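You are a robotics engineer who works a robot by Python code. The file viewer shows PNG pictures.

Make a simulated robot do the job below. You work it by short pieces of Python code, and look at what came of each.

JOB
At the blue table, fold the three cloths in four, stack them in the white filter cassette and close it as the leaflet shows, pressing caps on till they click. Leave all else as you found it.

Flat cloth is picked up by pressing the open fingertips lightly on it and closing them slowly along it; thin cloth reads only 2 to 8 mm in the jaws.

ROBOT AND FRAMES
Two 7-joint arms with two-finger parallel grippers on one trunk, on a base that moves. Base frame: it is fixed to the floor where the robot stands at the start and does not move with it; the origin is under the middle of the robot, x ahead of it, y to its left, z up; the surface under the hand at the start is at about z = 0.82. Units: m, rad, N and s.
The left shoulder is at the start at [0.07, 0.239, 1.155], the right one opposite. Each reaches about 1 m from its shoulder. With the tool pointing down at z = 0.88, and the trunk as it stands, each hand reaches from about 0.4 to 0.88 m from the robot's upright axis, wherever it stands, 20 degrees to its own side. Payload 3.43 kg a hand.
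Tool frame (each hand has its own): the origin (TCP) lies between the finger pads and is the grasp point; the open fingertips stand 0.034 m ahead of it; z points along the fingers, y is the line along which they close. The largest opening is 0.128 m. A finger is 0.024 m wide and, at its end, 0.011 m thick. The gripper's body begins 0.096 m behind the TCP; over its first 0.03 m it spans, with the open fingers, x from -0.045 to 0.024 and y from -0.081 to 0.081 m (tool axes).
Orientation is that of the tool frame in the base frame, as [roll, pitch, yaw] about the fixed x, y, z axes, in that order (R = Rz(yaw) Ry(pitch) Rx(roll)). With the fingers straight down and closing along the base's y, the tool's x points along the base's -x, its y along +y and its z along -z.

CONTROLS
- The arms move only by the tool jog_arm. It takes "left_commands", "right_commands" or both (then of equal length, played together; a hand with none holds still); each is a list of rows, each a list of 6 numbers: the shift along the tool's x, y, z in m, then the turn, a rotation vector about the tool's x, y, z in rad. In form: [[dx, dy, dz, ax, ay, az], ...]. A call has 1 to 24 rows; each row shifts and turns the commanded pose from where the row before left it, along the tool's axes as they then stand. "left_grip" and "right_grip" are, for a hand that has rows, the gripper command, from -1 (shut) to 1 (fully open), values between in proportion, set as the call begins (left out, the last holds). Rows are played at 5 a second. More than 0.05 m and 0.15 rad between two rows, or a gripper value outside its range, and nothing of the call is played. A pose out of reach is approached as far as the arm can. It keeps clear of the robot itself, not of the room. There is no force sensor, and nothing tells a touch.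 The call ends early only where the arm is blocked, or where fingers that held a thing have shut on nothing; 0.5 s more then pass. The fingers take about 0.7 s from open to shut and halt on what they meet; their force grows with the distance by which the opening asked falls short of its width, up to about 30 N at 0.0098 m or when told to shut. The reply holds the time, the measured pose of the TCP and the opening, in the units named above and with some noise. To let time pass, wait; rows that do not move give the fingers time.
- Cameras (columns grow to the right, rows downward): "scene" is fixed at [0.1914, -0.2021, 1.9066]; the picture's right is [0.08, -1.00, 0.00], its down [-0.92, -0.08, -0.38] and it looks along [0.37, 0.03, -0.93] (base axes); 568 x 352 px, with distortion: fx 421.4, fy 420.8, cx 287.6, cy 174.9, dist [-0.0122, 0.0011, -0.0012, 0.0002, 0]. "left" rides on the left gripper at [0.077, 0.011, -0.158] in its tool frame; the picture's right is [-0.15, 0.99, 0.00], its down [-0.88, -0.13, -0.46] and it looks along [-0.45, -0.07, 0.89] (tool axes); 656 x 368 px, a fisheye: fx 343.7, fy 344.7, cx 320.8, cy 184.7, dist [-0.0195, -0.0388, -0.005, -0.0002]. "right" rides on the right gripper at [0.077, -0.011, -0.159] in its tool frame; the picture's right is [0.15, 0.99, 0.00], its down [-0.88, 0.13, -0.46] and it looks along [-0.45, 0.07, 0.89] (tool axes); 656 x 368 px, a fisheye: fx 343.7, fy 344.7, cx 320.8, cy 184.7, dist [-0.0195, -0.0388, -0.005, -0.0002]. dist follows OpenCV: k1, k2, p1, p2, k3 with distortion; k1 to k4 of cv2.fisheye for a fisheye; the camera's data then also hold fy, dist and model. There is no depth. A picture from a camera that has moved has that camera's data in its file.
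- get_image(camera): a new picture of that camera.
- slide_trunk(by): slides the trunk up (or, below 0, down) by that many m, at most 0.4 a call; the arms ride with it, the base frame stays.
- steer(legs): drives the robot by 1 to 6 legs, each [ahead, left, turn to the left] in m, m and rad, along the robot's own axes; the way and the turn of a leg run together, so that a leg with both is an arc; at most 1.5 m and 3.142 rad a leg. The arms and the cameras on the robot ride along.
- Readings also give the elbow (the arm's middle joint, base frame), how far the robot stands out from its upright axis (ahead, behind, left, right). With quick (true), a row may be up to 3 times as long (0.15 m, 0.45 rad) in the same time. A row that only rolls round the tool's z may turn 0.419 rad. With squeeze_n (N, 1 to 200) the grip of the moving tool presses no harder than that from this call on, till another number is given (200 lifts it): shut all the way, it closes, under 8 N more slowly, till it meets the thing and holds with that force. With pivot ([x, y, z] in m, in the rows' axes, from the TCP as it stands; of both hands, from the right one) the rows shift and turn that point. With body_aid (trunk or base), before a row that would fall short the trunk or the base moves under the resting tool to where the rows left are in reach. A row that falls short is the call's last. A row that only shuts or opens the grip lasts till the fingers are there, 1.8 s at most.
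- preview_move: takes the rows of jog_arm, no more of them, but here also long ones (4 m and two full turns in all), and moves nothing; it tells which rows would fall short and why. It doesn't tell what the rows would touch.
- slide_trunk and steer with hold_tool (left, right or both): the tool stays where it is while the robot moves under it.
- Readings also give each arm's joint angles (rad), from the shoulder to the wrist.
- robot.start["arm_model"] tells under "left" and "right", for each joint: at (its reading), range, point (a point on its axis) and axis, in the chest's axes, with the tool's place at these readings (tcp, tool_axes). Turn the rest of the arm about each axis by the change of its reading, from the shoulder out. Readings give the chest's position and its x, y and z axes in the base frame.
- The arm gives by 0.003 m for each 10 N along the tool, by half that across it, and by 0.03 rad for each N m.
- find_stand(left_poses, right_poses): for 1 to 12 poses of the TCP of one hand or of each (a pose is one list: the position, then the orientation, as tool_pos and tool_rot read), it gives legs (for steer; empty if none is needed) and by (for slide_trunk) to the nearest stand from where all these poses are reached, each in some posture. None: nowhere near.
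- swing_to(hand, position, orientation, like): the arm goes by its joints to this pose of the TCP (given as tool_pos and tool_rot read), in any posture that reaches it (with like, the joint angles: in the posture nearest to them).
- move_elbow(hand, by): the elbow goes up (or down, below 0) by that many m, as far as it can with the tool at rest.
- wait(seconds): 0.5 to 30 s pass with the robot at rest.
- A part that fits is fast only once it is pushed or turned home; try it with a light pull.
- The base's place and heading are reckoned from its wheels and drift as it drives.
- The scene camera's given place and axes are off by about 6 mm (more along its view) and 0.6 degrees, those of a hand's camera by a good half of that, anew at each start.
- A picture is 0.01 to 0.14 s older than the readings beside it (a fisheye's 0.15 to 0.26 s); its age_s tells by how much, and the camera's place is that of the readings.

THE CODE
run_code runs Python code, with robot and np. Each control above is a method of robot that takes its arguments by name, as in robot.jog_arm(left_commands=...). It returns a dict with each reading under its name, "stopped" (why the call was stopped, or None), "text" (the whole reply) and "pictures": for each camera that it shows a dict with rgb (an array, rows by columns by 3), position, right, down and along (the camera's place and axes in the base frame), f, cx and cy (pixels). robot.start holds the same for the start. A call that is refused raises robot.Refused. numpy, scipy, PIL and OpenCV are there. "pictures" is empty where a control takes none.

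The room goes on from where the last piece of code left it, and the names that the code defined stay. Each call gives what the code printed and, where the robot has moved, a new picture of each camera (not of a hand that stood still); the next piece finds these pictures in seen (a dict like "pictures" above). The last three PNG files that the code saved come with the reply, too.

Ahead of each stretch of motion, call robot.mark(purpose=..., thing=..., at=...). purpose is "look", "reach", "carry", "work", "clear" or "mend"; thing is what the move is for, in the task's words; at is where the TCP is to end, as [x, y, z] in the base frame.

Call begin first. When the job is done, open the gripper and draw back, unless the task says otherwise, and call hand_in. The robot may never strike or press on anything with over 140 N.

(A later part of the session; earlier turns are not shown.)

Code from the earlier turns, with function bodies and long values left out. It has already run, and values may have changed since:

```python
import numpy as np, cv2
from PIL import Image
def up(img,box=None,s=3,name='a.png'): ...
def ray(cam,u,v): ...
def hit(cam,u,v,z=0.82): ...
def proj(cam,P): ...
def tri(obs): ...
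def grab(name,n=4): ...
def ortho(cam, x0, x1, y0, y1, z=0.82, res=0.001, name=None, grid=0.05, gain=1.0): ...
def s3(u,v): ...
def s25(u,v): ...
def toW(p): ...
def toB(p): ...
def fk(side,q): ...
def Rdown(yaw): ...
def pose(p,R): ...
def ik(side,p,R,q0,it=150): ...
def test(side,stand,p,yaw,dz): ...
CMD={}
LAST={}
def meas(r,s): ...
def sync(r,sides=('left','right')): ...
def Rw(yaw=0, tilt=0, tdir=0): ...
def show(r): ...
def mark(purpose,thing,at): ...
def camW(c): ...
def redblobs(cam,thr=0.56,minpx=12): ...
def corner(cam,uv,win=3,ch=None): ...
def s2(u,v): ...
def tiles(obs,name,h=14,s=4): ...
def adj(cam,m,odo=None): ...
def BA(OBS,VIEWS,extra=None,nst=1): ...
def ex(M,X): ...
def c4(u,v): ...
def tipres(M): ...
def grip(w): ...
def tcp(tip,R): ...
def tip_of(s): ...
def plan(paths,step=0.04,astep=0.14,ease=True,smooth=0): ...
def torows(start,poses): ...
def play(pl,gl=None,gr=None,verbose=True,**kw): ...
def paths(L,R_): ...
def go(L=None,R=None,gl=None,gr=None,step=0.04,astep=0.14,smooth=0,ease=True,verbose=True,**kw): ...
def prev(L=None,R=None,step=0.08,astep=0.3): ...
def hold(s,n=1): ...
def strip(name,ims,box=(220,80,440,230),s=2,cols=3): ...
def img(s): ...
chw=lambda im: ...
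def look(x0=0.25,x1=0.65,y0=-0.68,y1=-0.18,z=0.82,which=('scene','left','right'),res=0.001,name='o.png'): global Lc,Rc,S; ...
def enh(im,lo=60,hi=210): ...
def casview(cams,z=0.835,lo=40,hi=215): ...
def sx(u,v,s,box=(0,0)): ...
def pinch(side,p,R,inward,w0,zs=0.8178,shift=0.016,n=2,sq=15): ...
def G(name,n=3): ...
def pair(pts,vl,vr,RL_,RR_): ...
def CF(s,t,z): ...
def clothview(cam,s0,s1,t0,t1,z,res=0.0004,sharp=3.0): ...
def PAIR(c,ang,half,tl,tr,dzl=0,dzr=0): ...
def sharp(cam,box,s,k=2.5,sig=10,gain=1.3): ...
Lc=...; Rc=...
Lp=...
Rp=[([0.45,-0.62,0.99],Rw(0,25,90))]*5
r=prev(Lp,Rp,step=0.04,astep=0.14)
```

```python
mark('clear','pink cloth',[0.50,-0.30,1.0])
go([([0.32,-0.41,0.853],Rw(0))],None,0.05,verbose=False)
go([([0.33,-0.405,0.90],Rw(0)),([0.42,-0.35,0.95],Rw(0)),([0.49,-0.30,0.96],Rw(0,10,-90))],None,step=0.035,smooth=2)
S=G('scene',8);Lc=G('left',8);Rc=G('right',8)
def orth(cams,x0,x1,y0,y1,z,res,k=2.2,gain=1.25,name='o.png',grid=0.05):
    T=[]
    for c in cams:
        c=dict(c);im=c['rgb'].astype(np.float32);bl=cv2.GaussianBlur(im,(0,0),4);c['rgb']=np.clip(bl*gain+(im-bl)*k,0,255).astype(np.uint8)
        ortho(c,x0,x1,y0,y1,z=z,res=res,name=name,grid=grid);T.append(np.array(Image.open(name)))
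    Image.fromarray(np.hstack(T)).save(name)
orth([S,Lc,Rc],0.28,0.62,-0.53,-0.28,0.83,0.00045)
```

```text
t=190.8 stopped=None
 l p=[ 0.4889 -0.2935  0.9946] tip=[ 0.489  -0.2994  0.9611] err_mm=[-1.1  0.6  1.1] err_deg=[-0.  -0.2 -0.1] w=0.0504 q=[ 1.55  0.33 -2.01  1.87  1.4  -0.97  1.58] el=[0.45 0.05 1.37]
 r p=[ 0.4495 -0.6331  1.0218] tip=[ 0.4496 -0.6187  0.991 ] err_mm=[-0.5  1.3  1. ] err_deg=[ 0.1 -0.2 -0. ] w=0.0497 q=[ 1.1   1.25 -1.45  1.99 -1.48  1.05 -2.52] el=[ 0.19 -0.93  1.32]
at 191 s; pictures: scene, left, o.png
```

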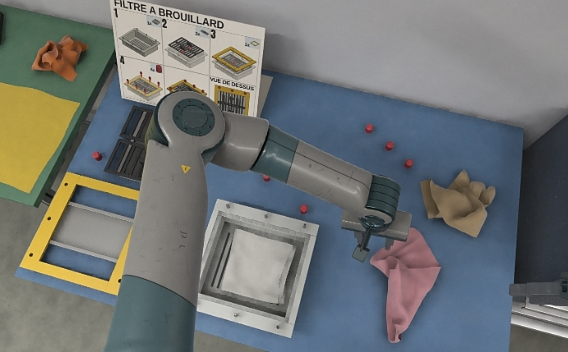

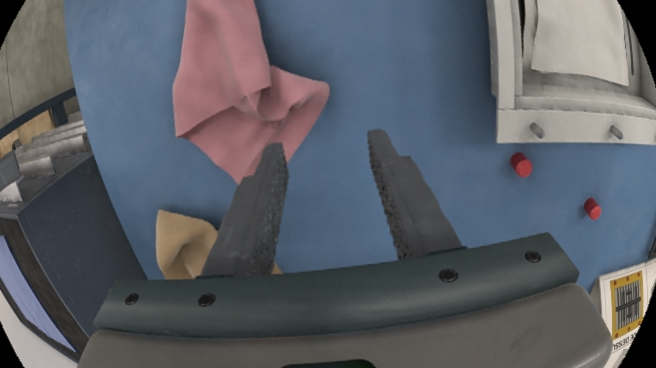

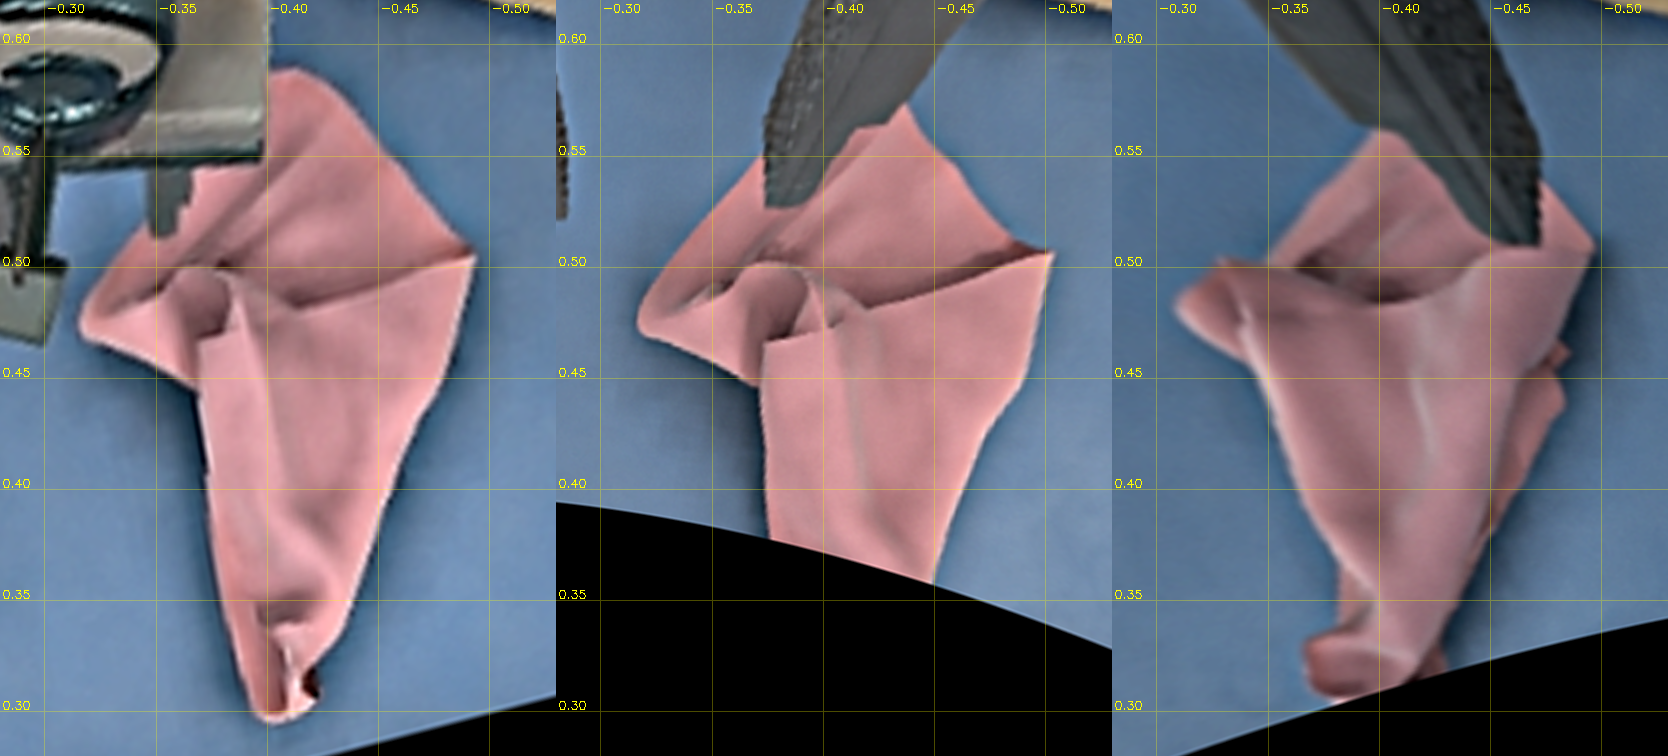

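```python
def o2px(cam,u,v,z): return proj(cam,[u,v,z])
obs=[(S,*o2px(S,0.467,-0.369,0.83)),(Lc,*o2px(Lc,0.465,-0.3735,0.83)),(Rc,*o2px(Rc,0.479,-0.337,0.83))]
print(tri(obs),tri(obs[:2]))
Image.fromarray(sharp(Lc,(160,0,350,190),7)).save('l.png');Image.fromarray(sharp(Rc,(330,0,480,190),7,gain=1.6)).save('r.png')
```

```text
(array([ 0.46455104, -0.36512918,  0.85396879]), [0.0029, 0.0035, 0.0064]) (array([ 0.46064664, -0.36376606,  0.85718838]), [0.0002, 0.0002])
at 191 s; pictures: l.png, r.png
```

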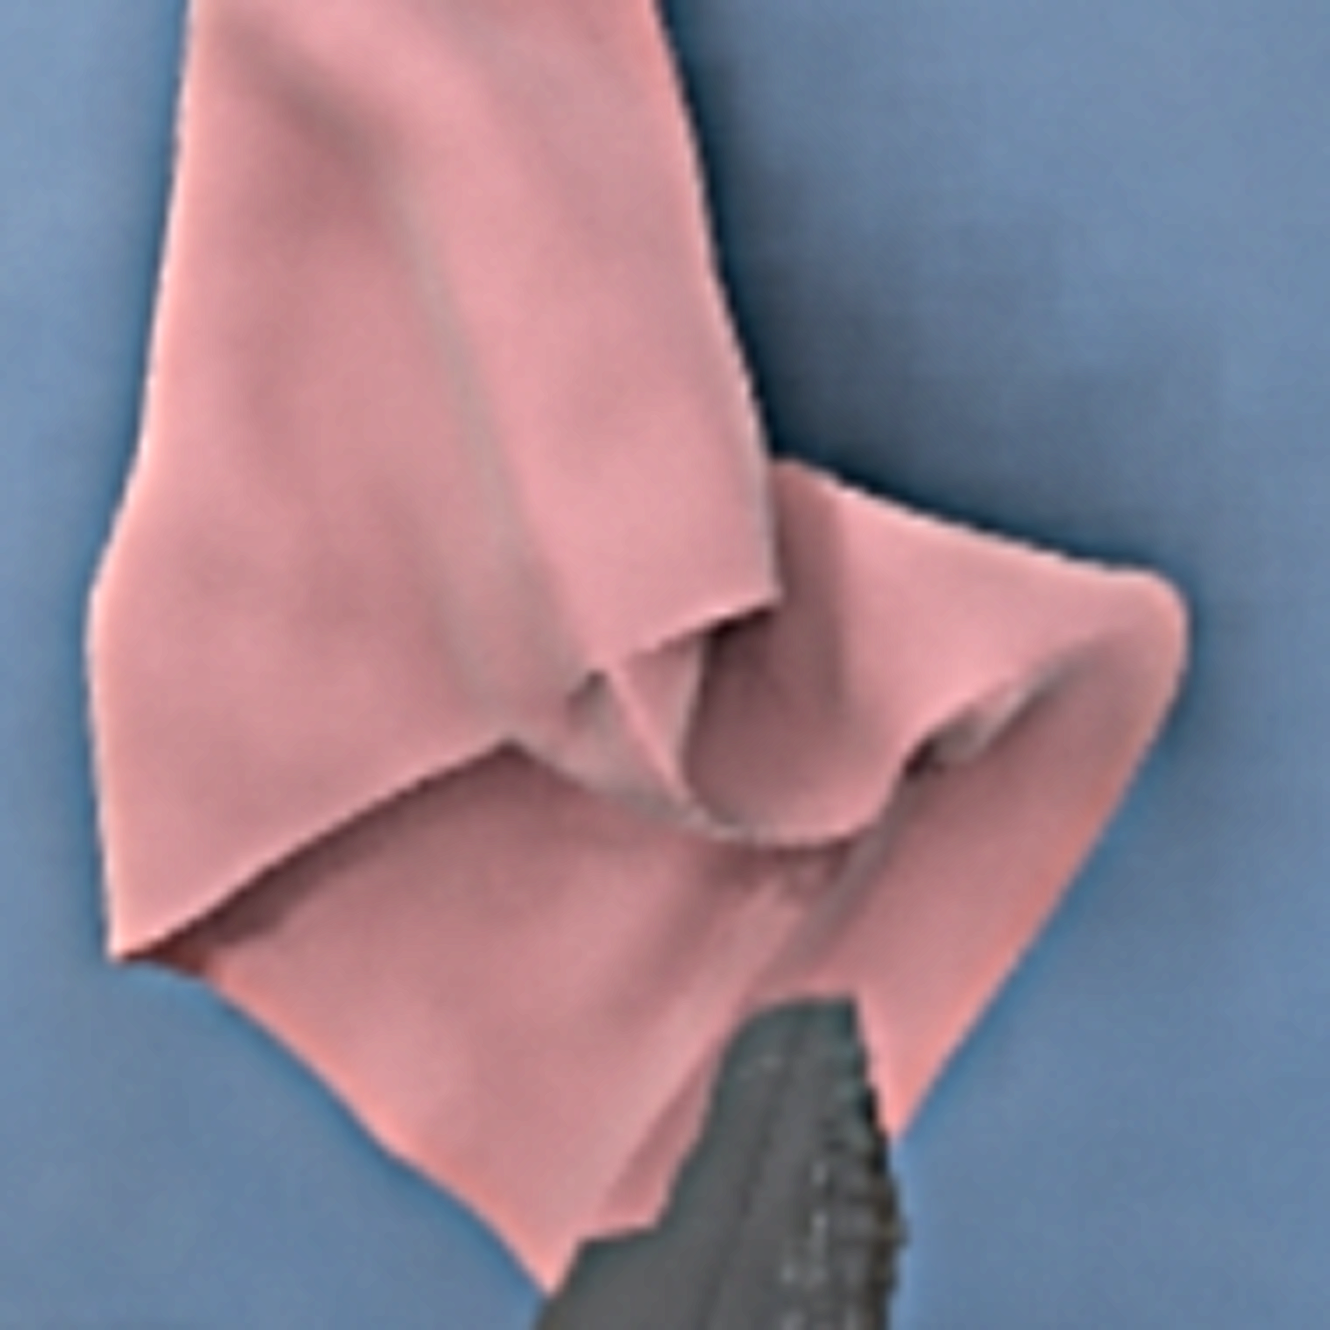

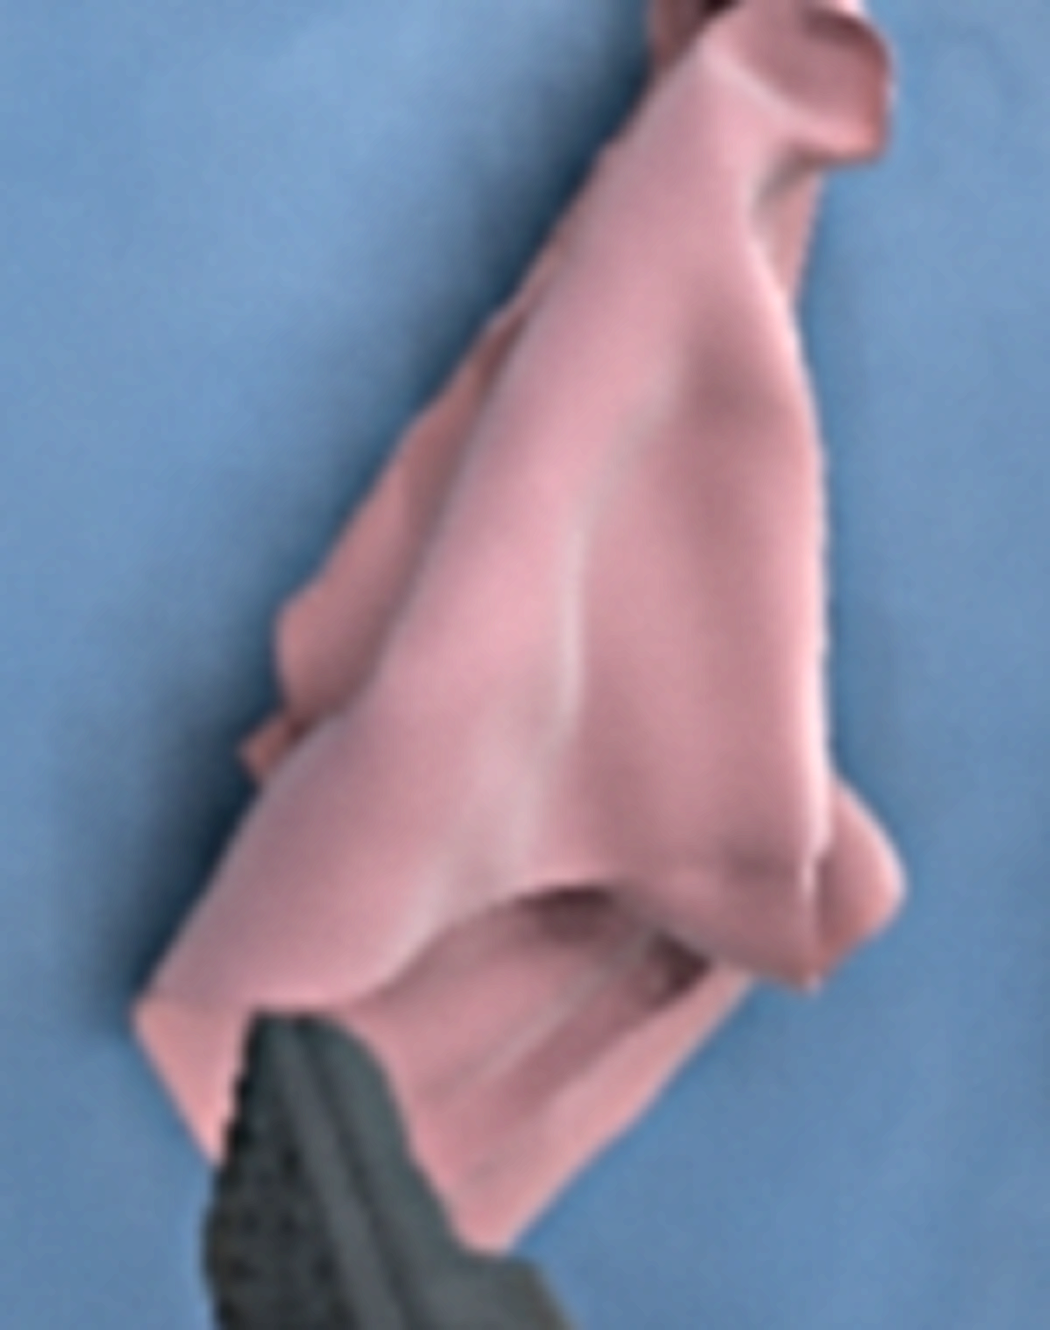

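```python
RK=Rw(5,35,-85); pK=np.array([0.450,-0.379,0.850])
mark('mend','pink cloth',tcp(pK,RK))
go([(pK-RK[:,2]*0.05,RK),(pK,RK)],None,0.04,step=[0.025,0.012],smooth=1)
I=[img('left')]
go([(pK,RK)],None,0.0);I.append(img('left'))
go([(pK+[0,0.005,0.05],Rw(5,28,-85))],None,step=0.018,astep=0.1);I.append(img('left'))
strip('t.png',[enh(i,20,190) for i in I],box=(170,0,450,260),cols=3,s=2)
```

```text
t=192.9 stopped=None
 l p=[ 0.4469 -0.359   0.8792] tip=[ 0.4485 -0.3785  0.8513] err_mm=[-1.4  0.5  1.3] err_deg=[ 0.   0.3 -0.1] w=0.0403 q=[ 1.16  0.4  -1.95  1.79  0.94 -0.56  1.74] el=[0.41 0.08 1.22]
 r p=[ 0.4496 -0.6331  1.0218] tip=[ 0.4497 -0.6186  0.991 ] err_mm=[-0.4  1.3  1. ] err_deg=[ 0.1 -0.2 -0. ] w=0.0497 q=[ 1.1   1.25 -1.45  1.99 -1.48  1.05 -2.52] el=[ 0.19 -0.93  1.32]
t=196.2 stopped=None
 l p=[ 0.4477 -0.3595  0.8787] tip=[ 0.4493 -0.3791  0.8509] err_mm=[-0.6  0.1  0.8] err_deg=[-0.2  0.1 -0.1] w=0.0032 q=[ 1.15  0.4  -1.94  1.79  0.93 -0.56  1.74] el=[0.41 0.08 1.22]
 r p=[ 0.4496 -0.6331  1.0218] tip=[ 0.4497 -0.6186  0.991 ] err_mm=[-0.4  1.3  1. ] err_deg=[ 0.1 -0.2 -0. ] w=0.0497 q=[ 1.1   1.25 -1.45  1.99 -1.48  1.05 -2.52] el=[ 0.19 -0.93  1.32]
t=197.5 stopped=None
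 l p=[ 0.4471 -0.3587  0.9314] tip=[ 0.4484 -0.3746  0.9013] err_mm=[-1.5 -0.6  1.4] err_deg=[0.1 0.2 0.1] w=0.0032 q=[ 1.29  0.36 -1.95  1.89  1.02 -0.74  1.82] el=[0.43 0.07 1.27]
 r p=[ 0.4496 -0.6331  1.0218] tip=[ 0.4497 -0.6186  0.991 ] err_mm=[-0.4  1.3  1. ] err_deg=[ 0.1 -0.2 -0. ] w=0.0497 q=[ 1.1   1.25 -1.45  1.99 -1.48  1.05 -2.52] el=[ 0.19 -0.93  1.32]
at 198 s; pictures: scene, left, t.png
```

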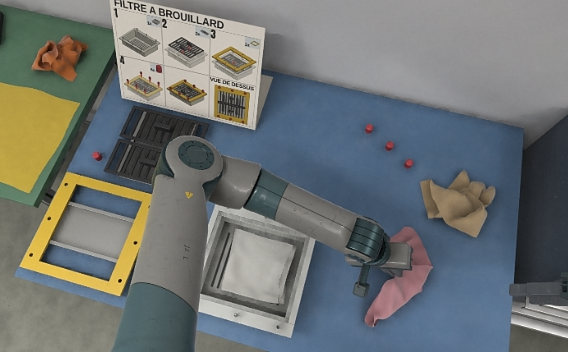

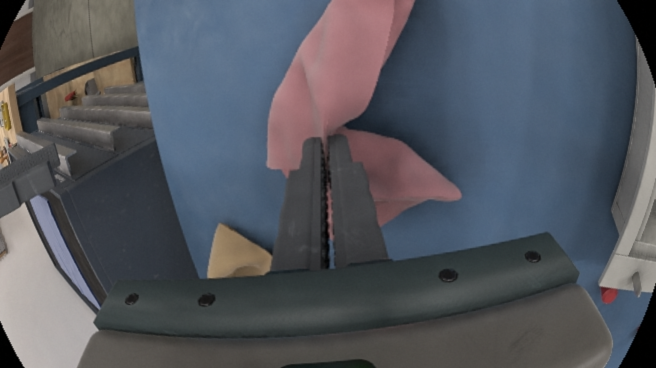

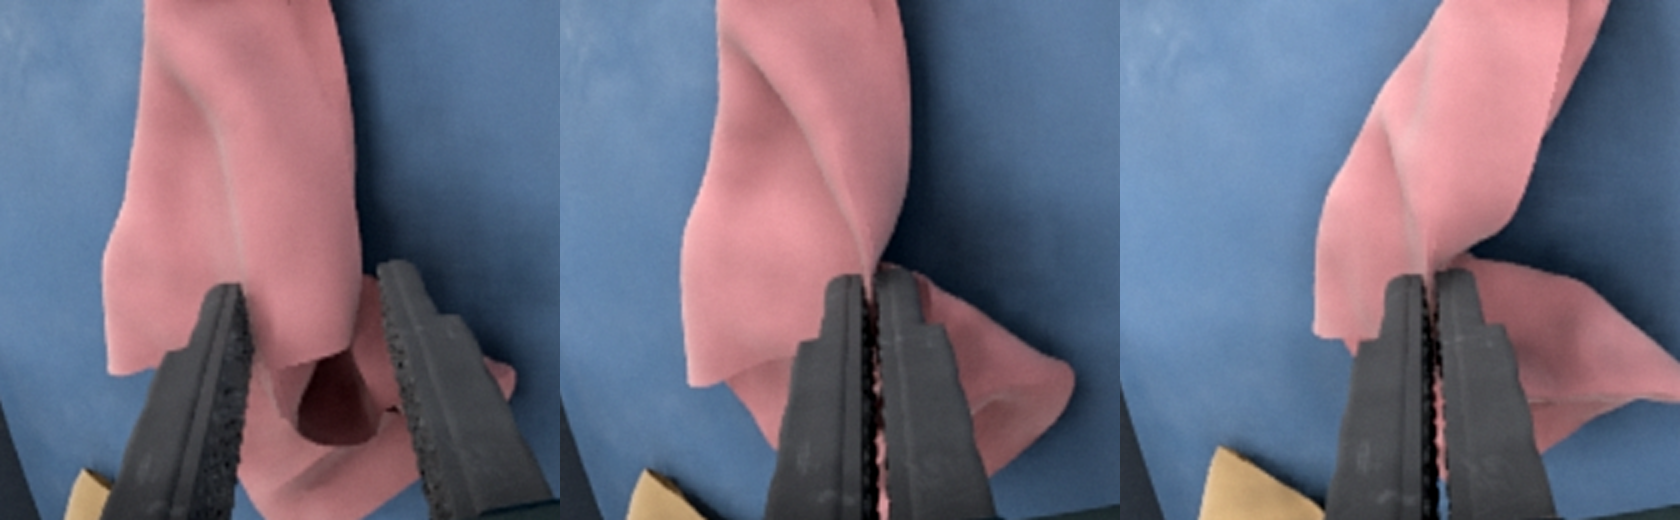

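```python
Lp=[([0.46,-0.37,1.0],Rw(3,20,-87)),([0.48,-0.345,1.14],Rw(0,12,-90)),([0.49,-0.32,1.27],Rw(0,12,-90))]
Rp=[([0.445,-0.61,1.0],Rw(-3,32,87)),([0.435,-0.59,1.02],Rw(-8,42,82)),([0.43,-0.57,1.04],Rw(-15,52,75))]
r=prev(Lp,Rp,step=0.04,astep=0.14)
if 'short' not in r['text']:
    mark('mend','pink cloth',tcp(*Lp[-1]))
    go(Lp,Rp,step=0.028,astep=0.14,smooth=2)
    Lc=G('left',1);Rc=G('right',1);S=G('scene',1);up(enh(Lc['rgb'],20,190),(130,0,530,280),3,'l.png');up(enh(Rc['rgb'],20,170),None,2.4,'r.png');up(S['rgb'],(320,130,520,320),5,'s.png')
```

```text
every row is in reach
t=201.1 stopped=None
 l p=[ 0.4891 -0.3134  1.3044] tip=[ 0.4891 -0.3204  1.2711] err_mm=[-0.9 -0.5  1.1] err_deg=[0.1 0.  0.2] w=0.0032 q=[ 1.94  0.38 -1.65  1.88  1.93 -1.31  1.48] el=[0.42 0.07 1.54]
 r p=[ 0.4228 -0.5947  1.0621] tip=[ 0.4299 -0.5688  1.0412] err_mm=[-0.3  1.2  1.2] err_deg=[ 0.1 -0.2 -0.2] w=0.0497 q=[ 0.92  1.42 -1.41  2.09 -0.99  0.58 -2.79] el=[ 0.12 -0.95  1.34]
at 202 s; pictures: scene, right, left, l.png, r.png, s.png
```

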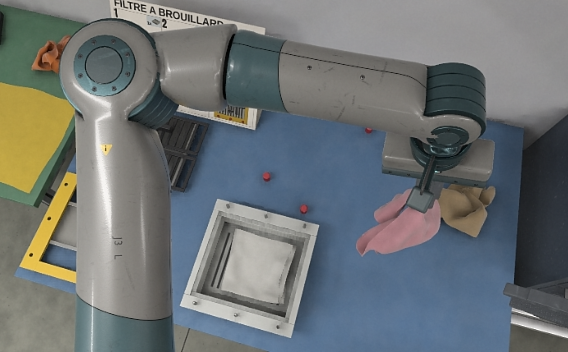

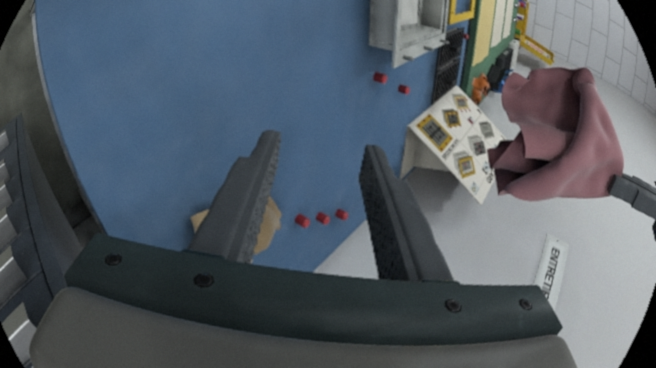

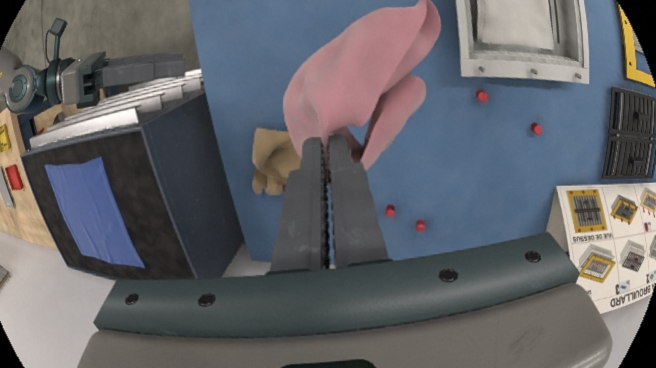

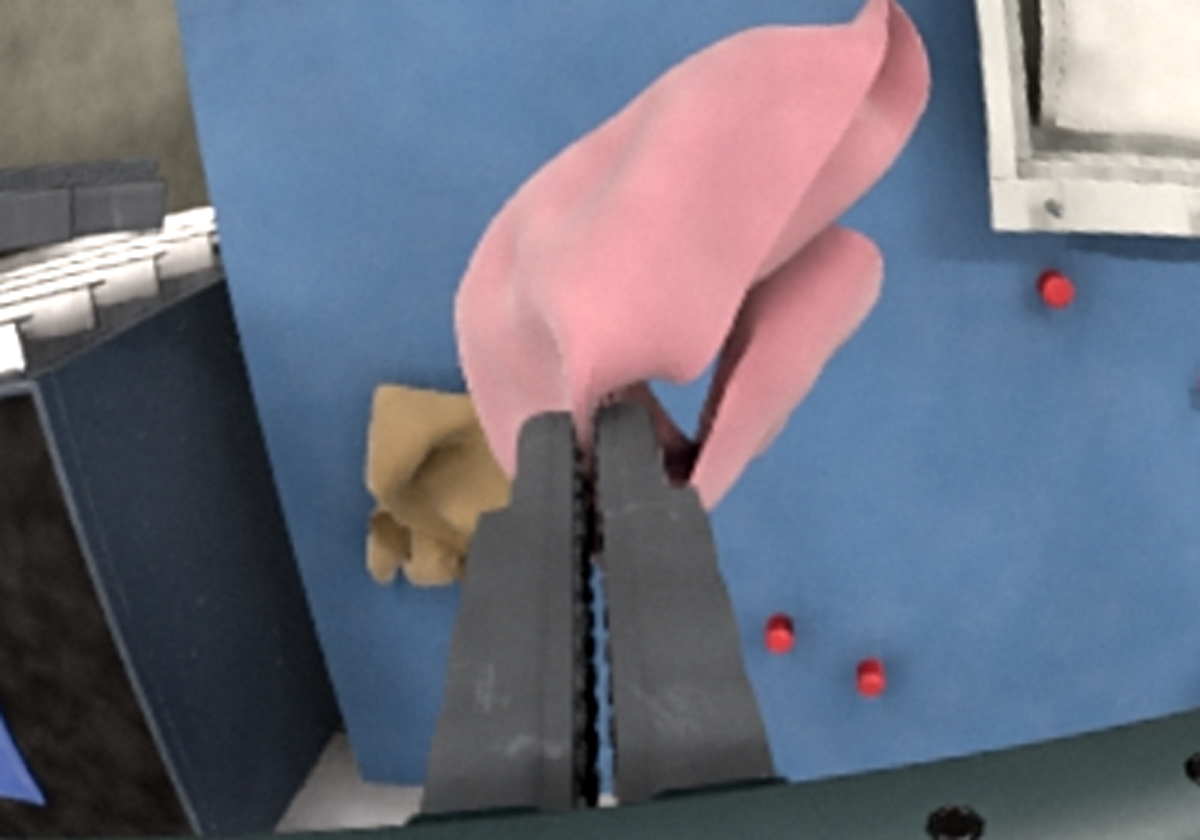

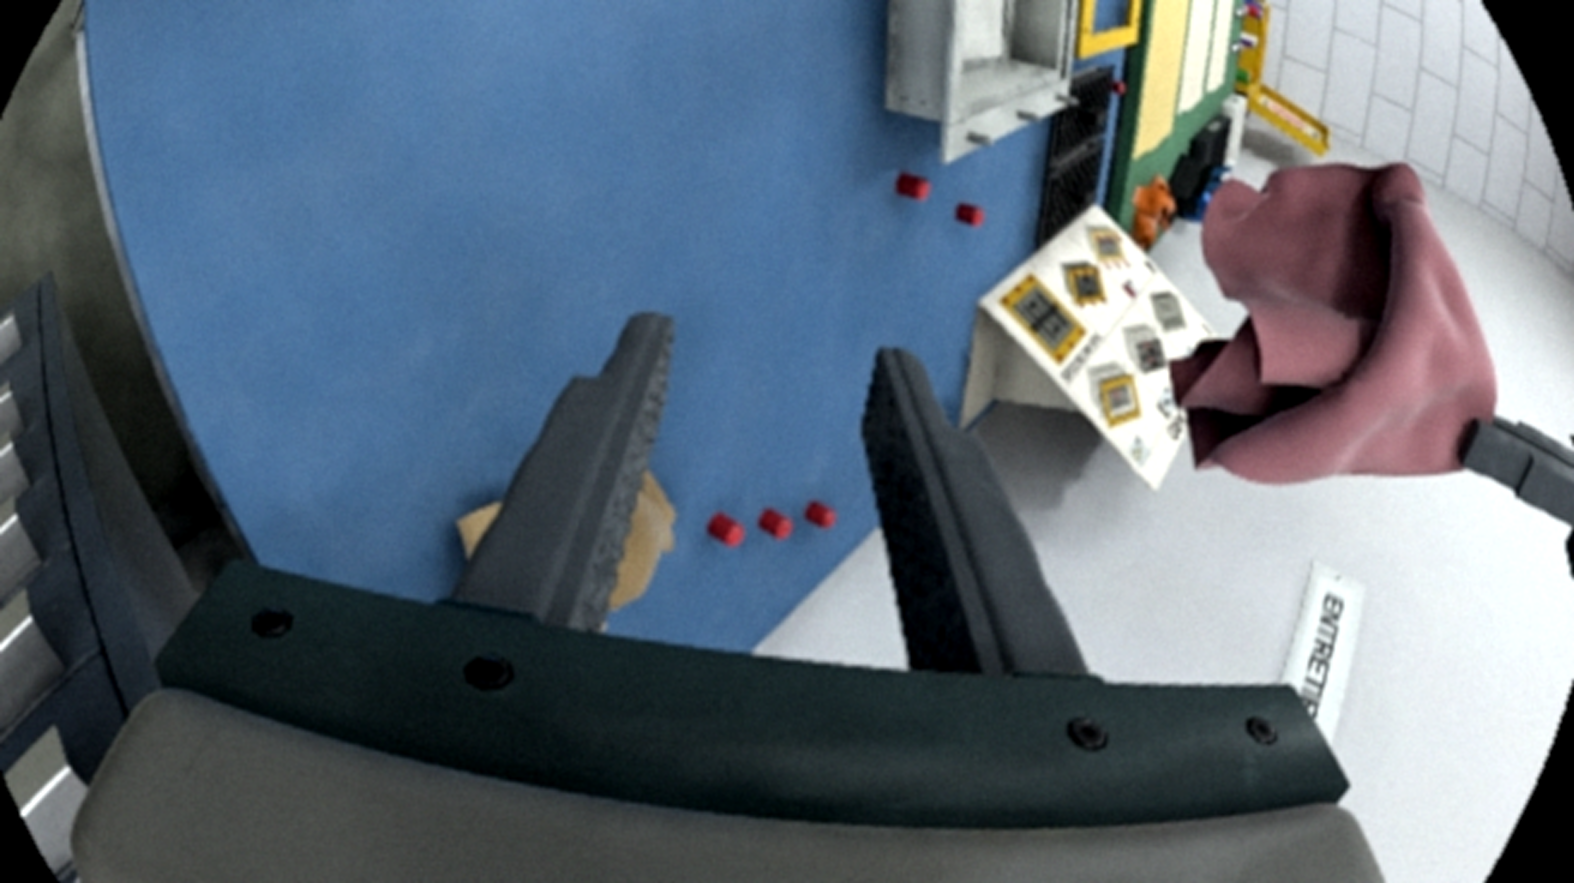

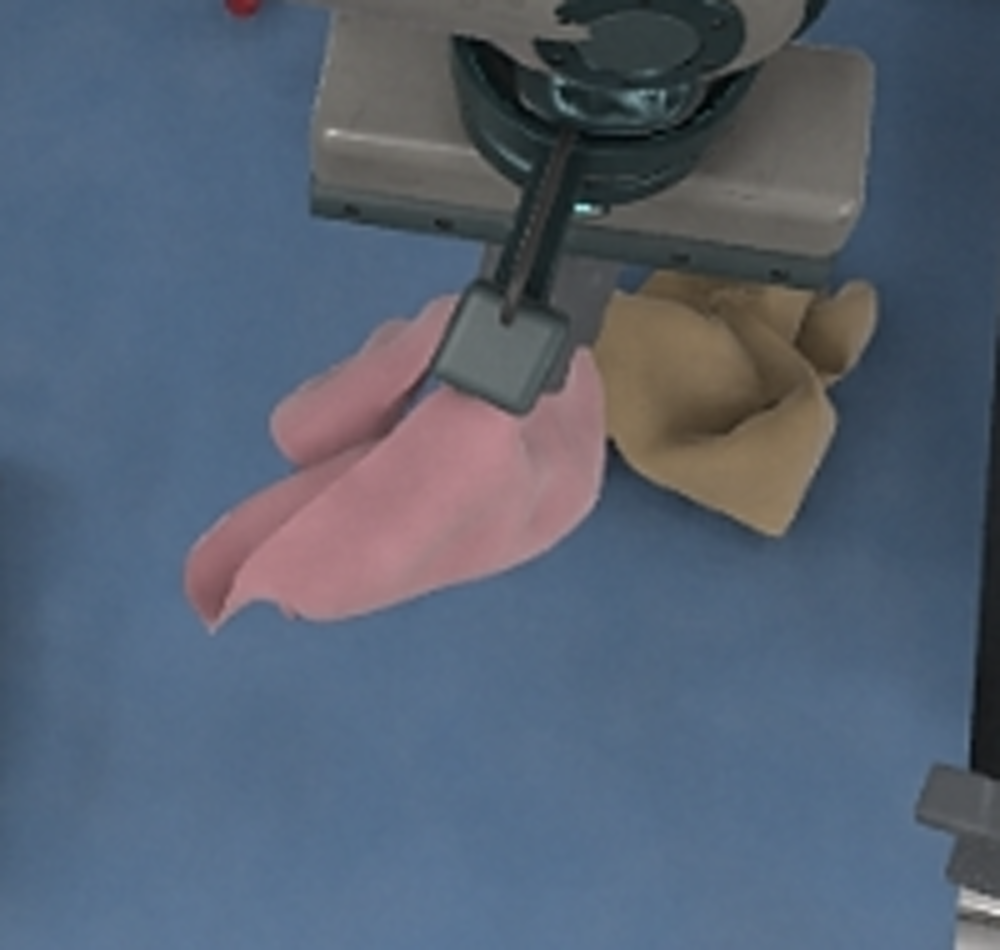

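```python
import time
S=G('scene',4);Lc=G('left');Rc=G('right')
up(S['rgb'],None,2.2,'a.png'); up(Rc['rgb'],None,2.0,'b.png'); up(Lc['rgb'],None,2.0,'c.png')
print(tip_of('left'),tip_of('right'))
show(LAST['r'])
```

```text
[ 0.49 -0.32  1.27] [ 0.43 -0.57  1.04]
t=201.1 stopped=None
 l p=[ 0.4891 -0.3134  1.3044] tip=[ 0.4891 -0.3204  1.2711] err_mm=[-0.9 -0.5  1.1] err_deg=[0.1 0.  0.2] w=0.0032 q=[ 1.94  0.38 -1.65  1.88  1.93 -1.31  1.48] el=[0.42 0.07 1.54]
 r p=[ 0.4228 -0.5947  1.0621] tip=[ 0.4299 -0.5688  1.0412] err_mm=[-0.3  1.2  1.2] err_deg=[ 0.1 -0.2 -0.2] w=0.0497 q=[ 0.92  1.42 -1.41  2.09 -0.99  0.58 -2.79] el=[ 0.12 -0.95  1.34]
at 202 s; pictures: a.png, b.png, c.png
```

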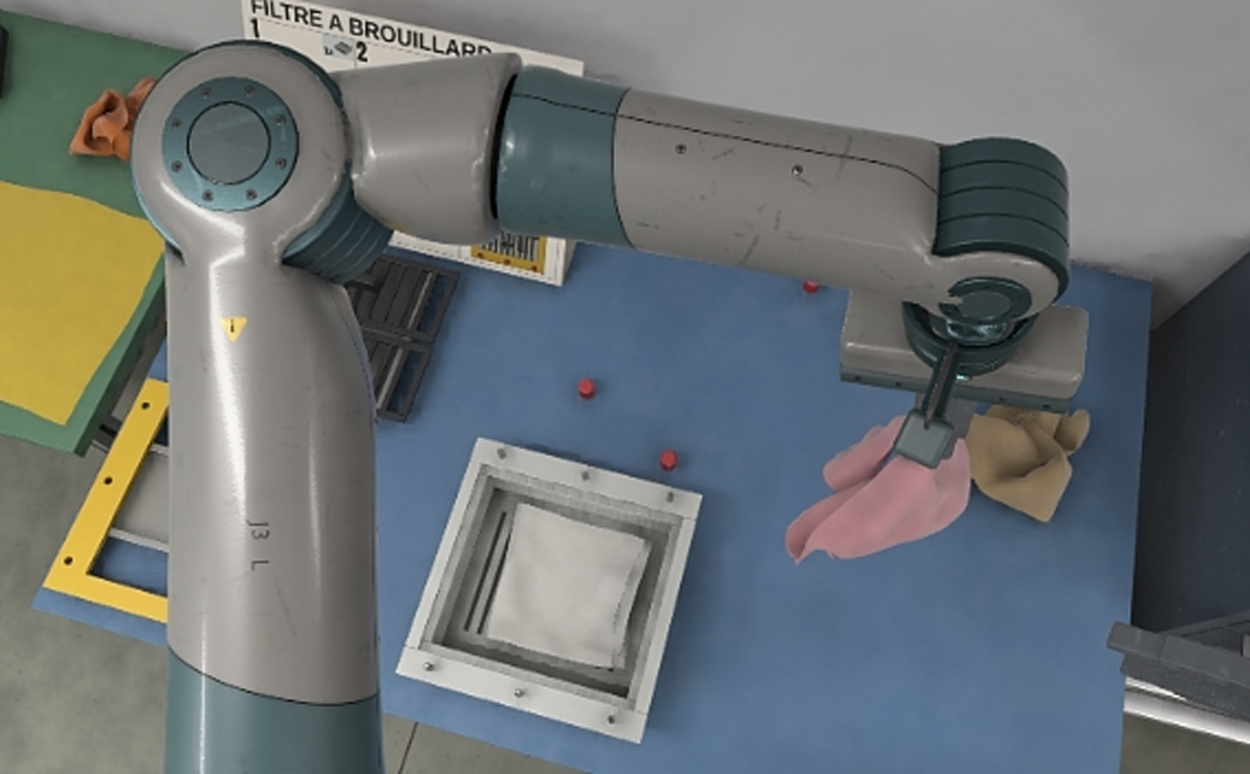

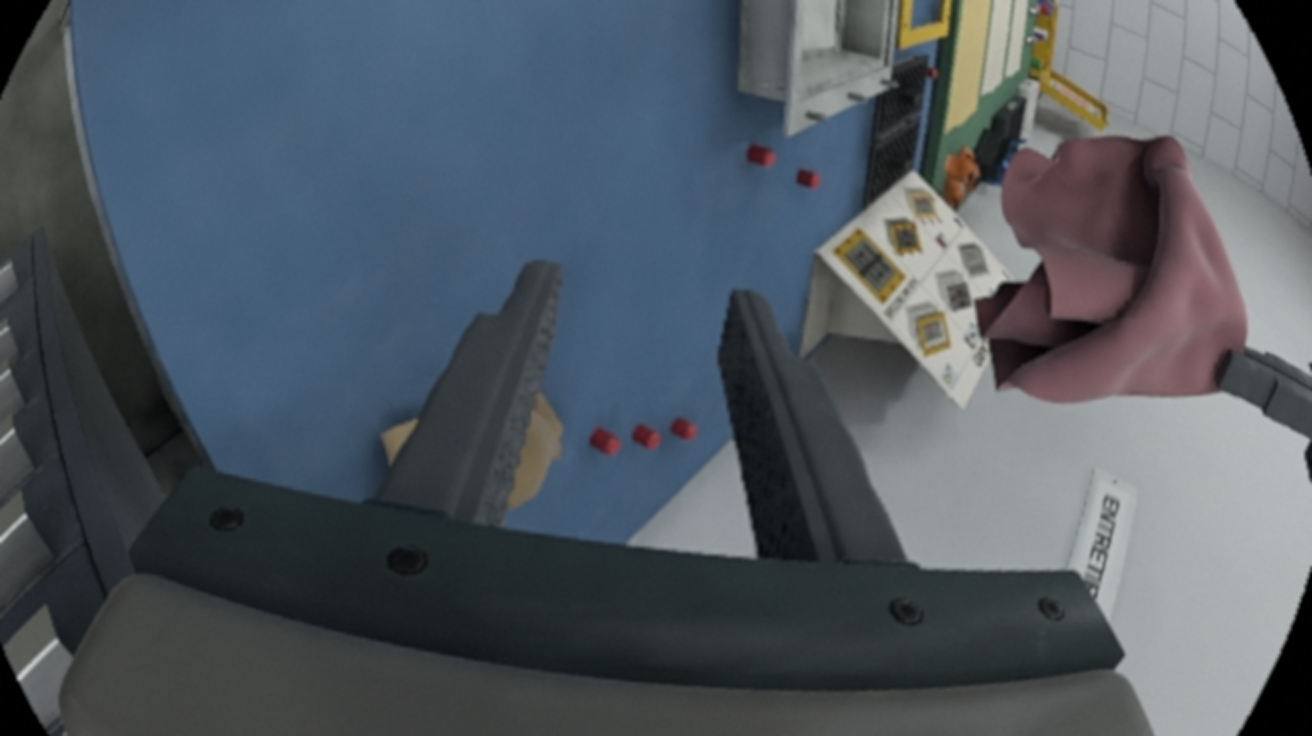

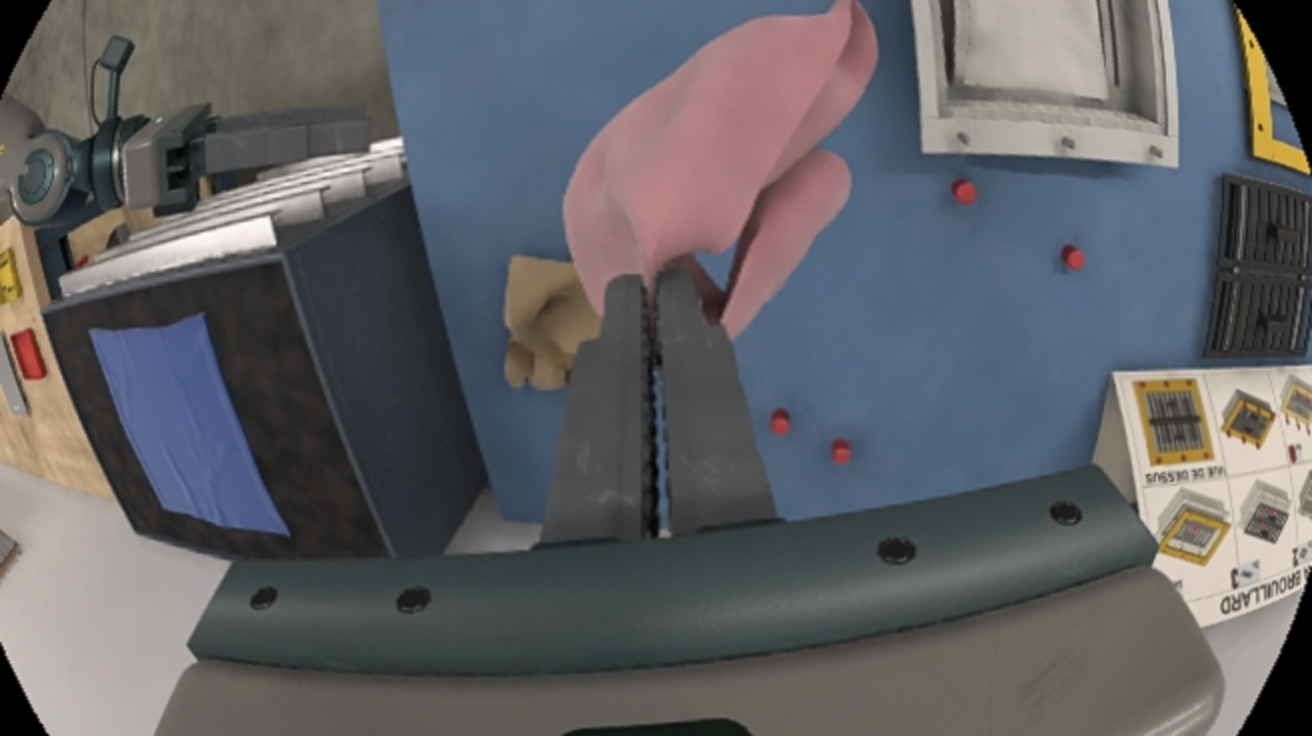

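```python
Rc=G('right',6);Lc=G('left',6);S=G('scene',6)
im=sharp(Rc,(470,50,656,220),6,k=2.0,gain=1.6); Image.fromarray(np.rot90(im,1).copy()).save('a.png')
im=sharp(S,(340,170,460,270),9,k=2.0,gain=1.0); Image.fromarray(im).save('b.png')
im=sharp(Lc,(260,0,460,190),5,k=2.0,gain=1.1); Image.fromarray(im).save('c.png')
print(Rc['position'],Lc['position'],S['position'])
```

```text
[ 0.31482584 -0.70085879  1.14819811] [ 0.41156633 -0.27331859  1.45819195] [ 0.22406994 -0.16440138  1.91052069]
at 202 s; pictures: a.png, b.png, c.png
```

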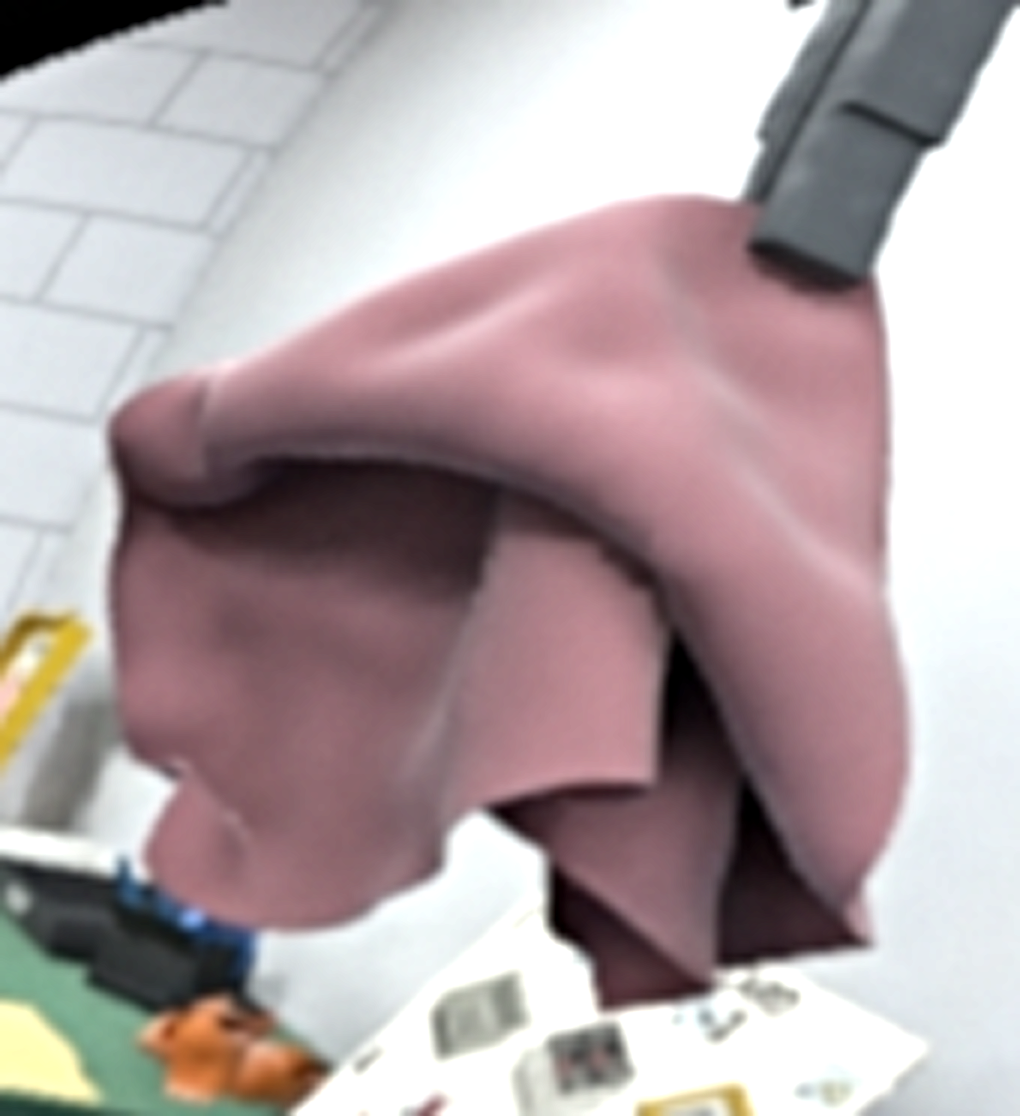

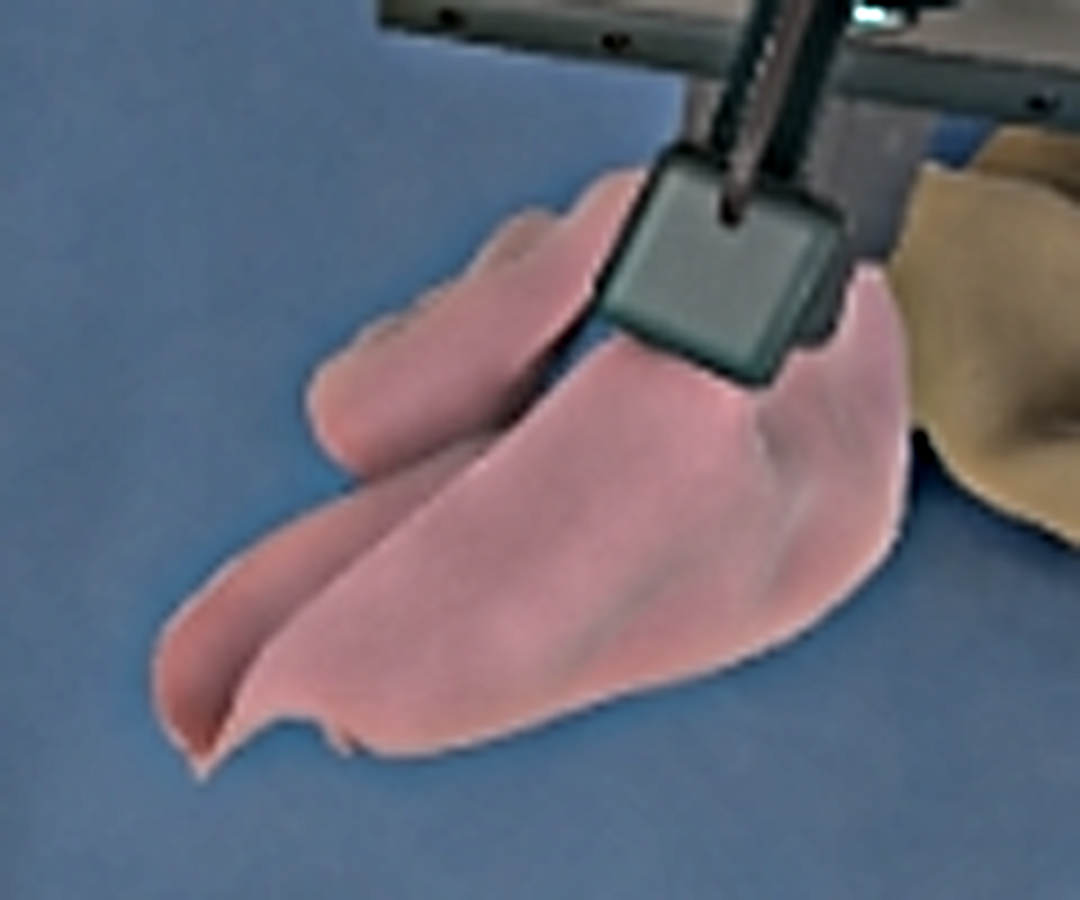

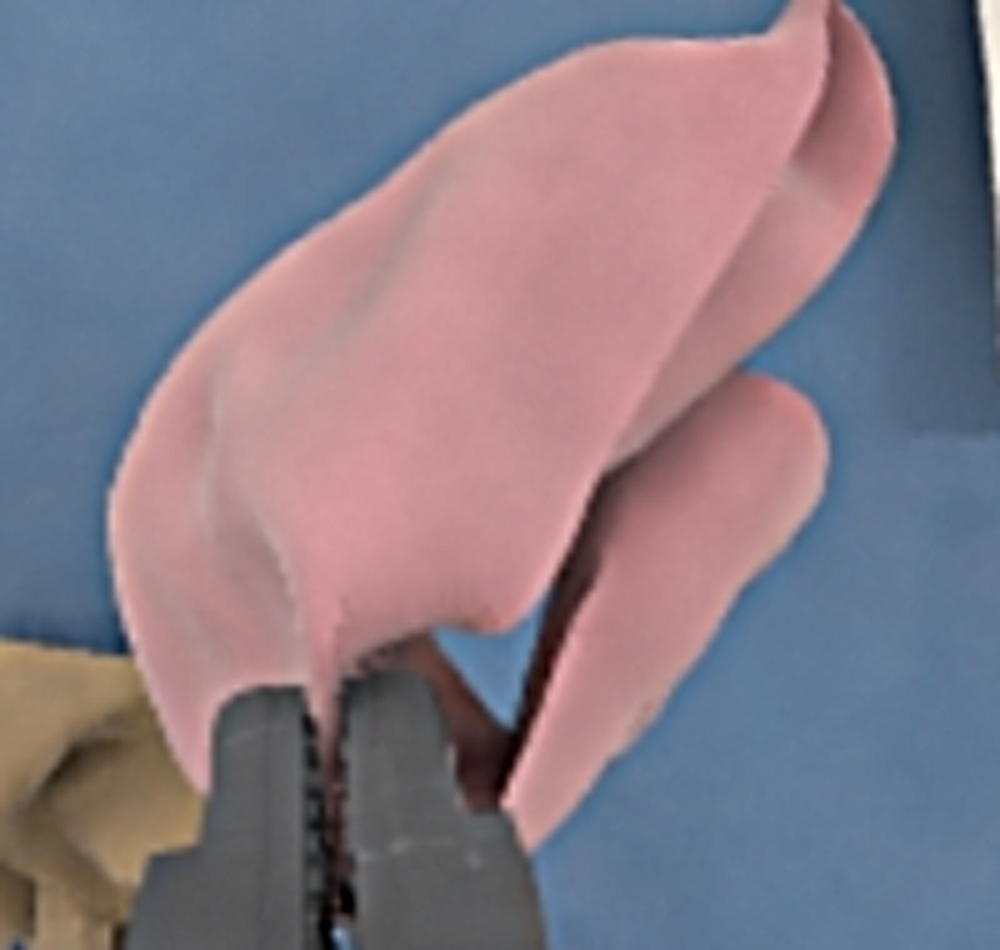

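```python
p0,R0=CMD['left']; t0=tip_of('left')
mark('mend','pink cloth',p0)
seq=[(p0+np.array(d),R0) for d in ([0,0,-0.14],[0,0,0],[0,0,-0.14],[0,0,0],[0,0,0],[0,0,0],[0,0,0],[0,0,0])]
r=play({'left':seq},quick=True)
S=G('scene',4);Lc=G('left');Rc=G('right')
im=sharp(Rc,(400,20,656,260),4,k=2.0,gain=1.5); Image.fromarray(np.rot90(im,1).copy()).save('a.png')
im=sharp(S,(320,160,480,290),6,k=2.0,gain=1.0); Image.fromarray(im).save('b.png')
```

```text
t=204.0 stopped=None
 l p=[ 0.4897 -0.3135  1.3038] tip=[ 0.4897 -0.3205  1.2705] err_mm=[-0.3 -0.6  0.5] err_deg=[0.1 0.  0.2] w=0.0032 q=[ 1.95  0.38 -1.66  1.88  1.94 -1.31  1.48] el=[0.42 0.07 1.54]
 r p=[ 0.4229 -0.5947  1.062 ] tip=[ 0.43   -0.5688  1.0411] err_mm=[-0.2  1.2  1.1] err_deg=[ 0.1 -0.2 -0.2] w=0.0497 q=[ 0.92  1.42 -1.41  2.09 -0.99  0.58 -2.79] el=[ 0.12 -0.95  1.34]
at 205 s; pictures: scene, a.png, b.png
```

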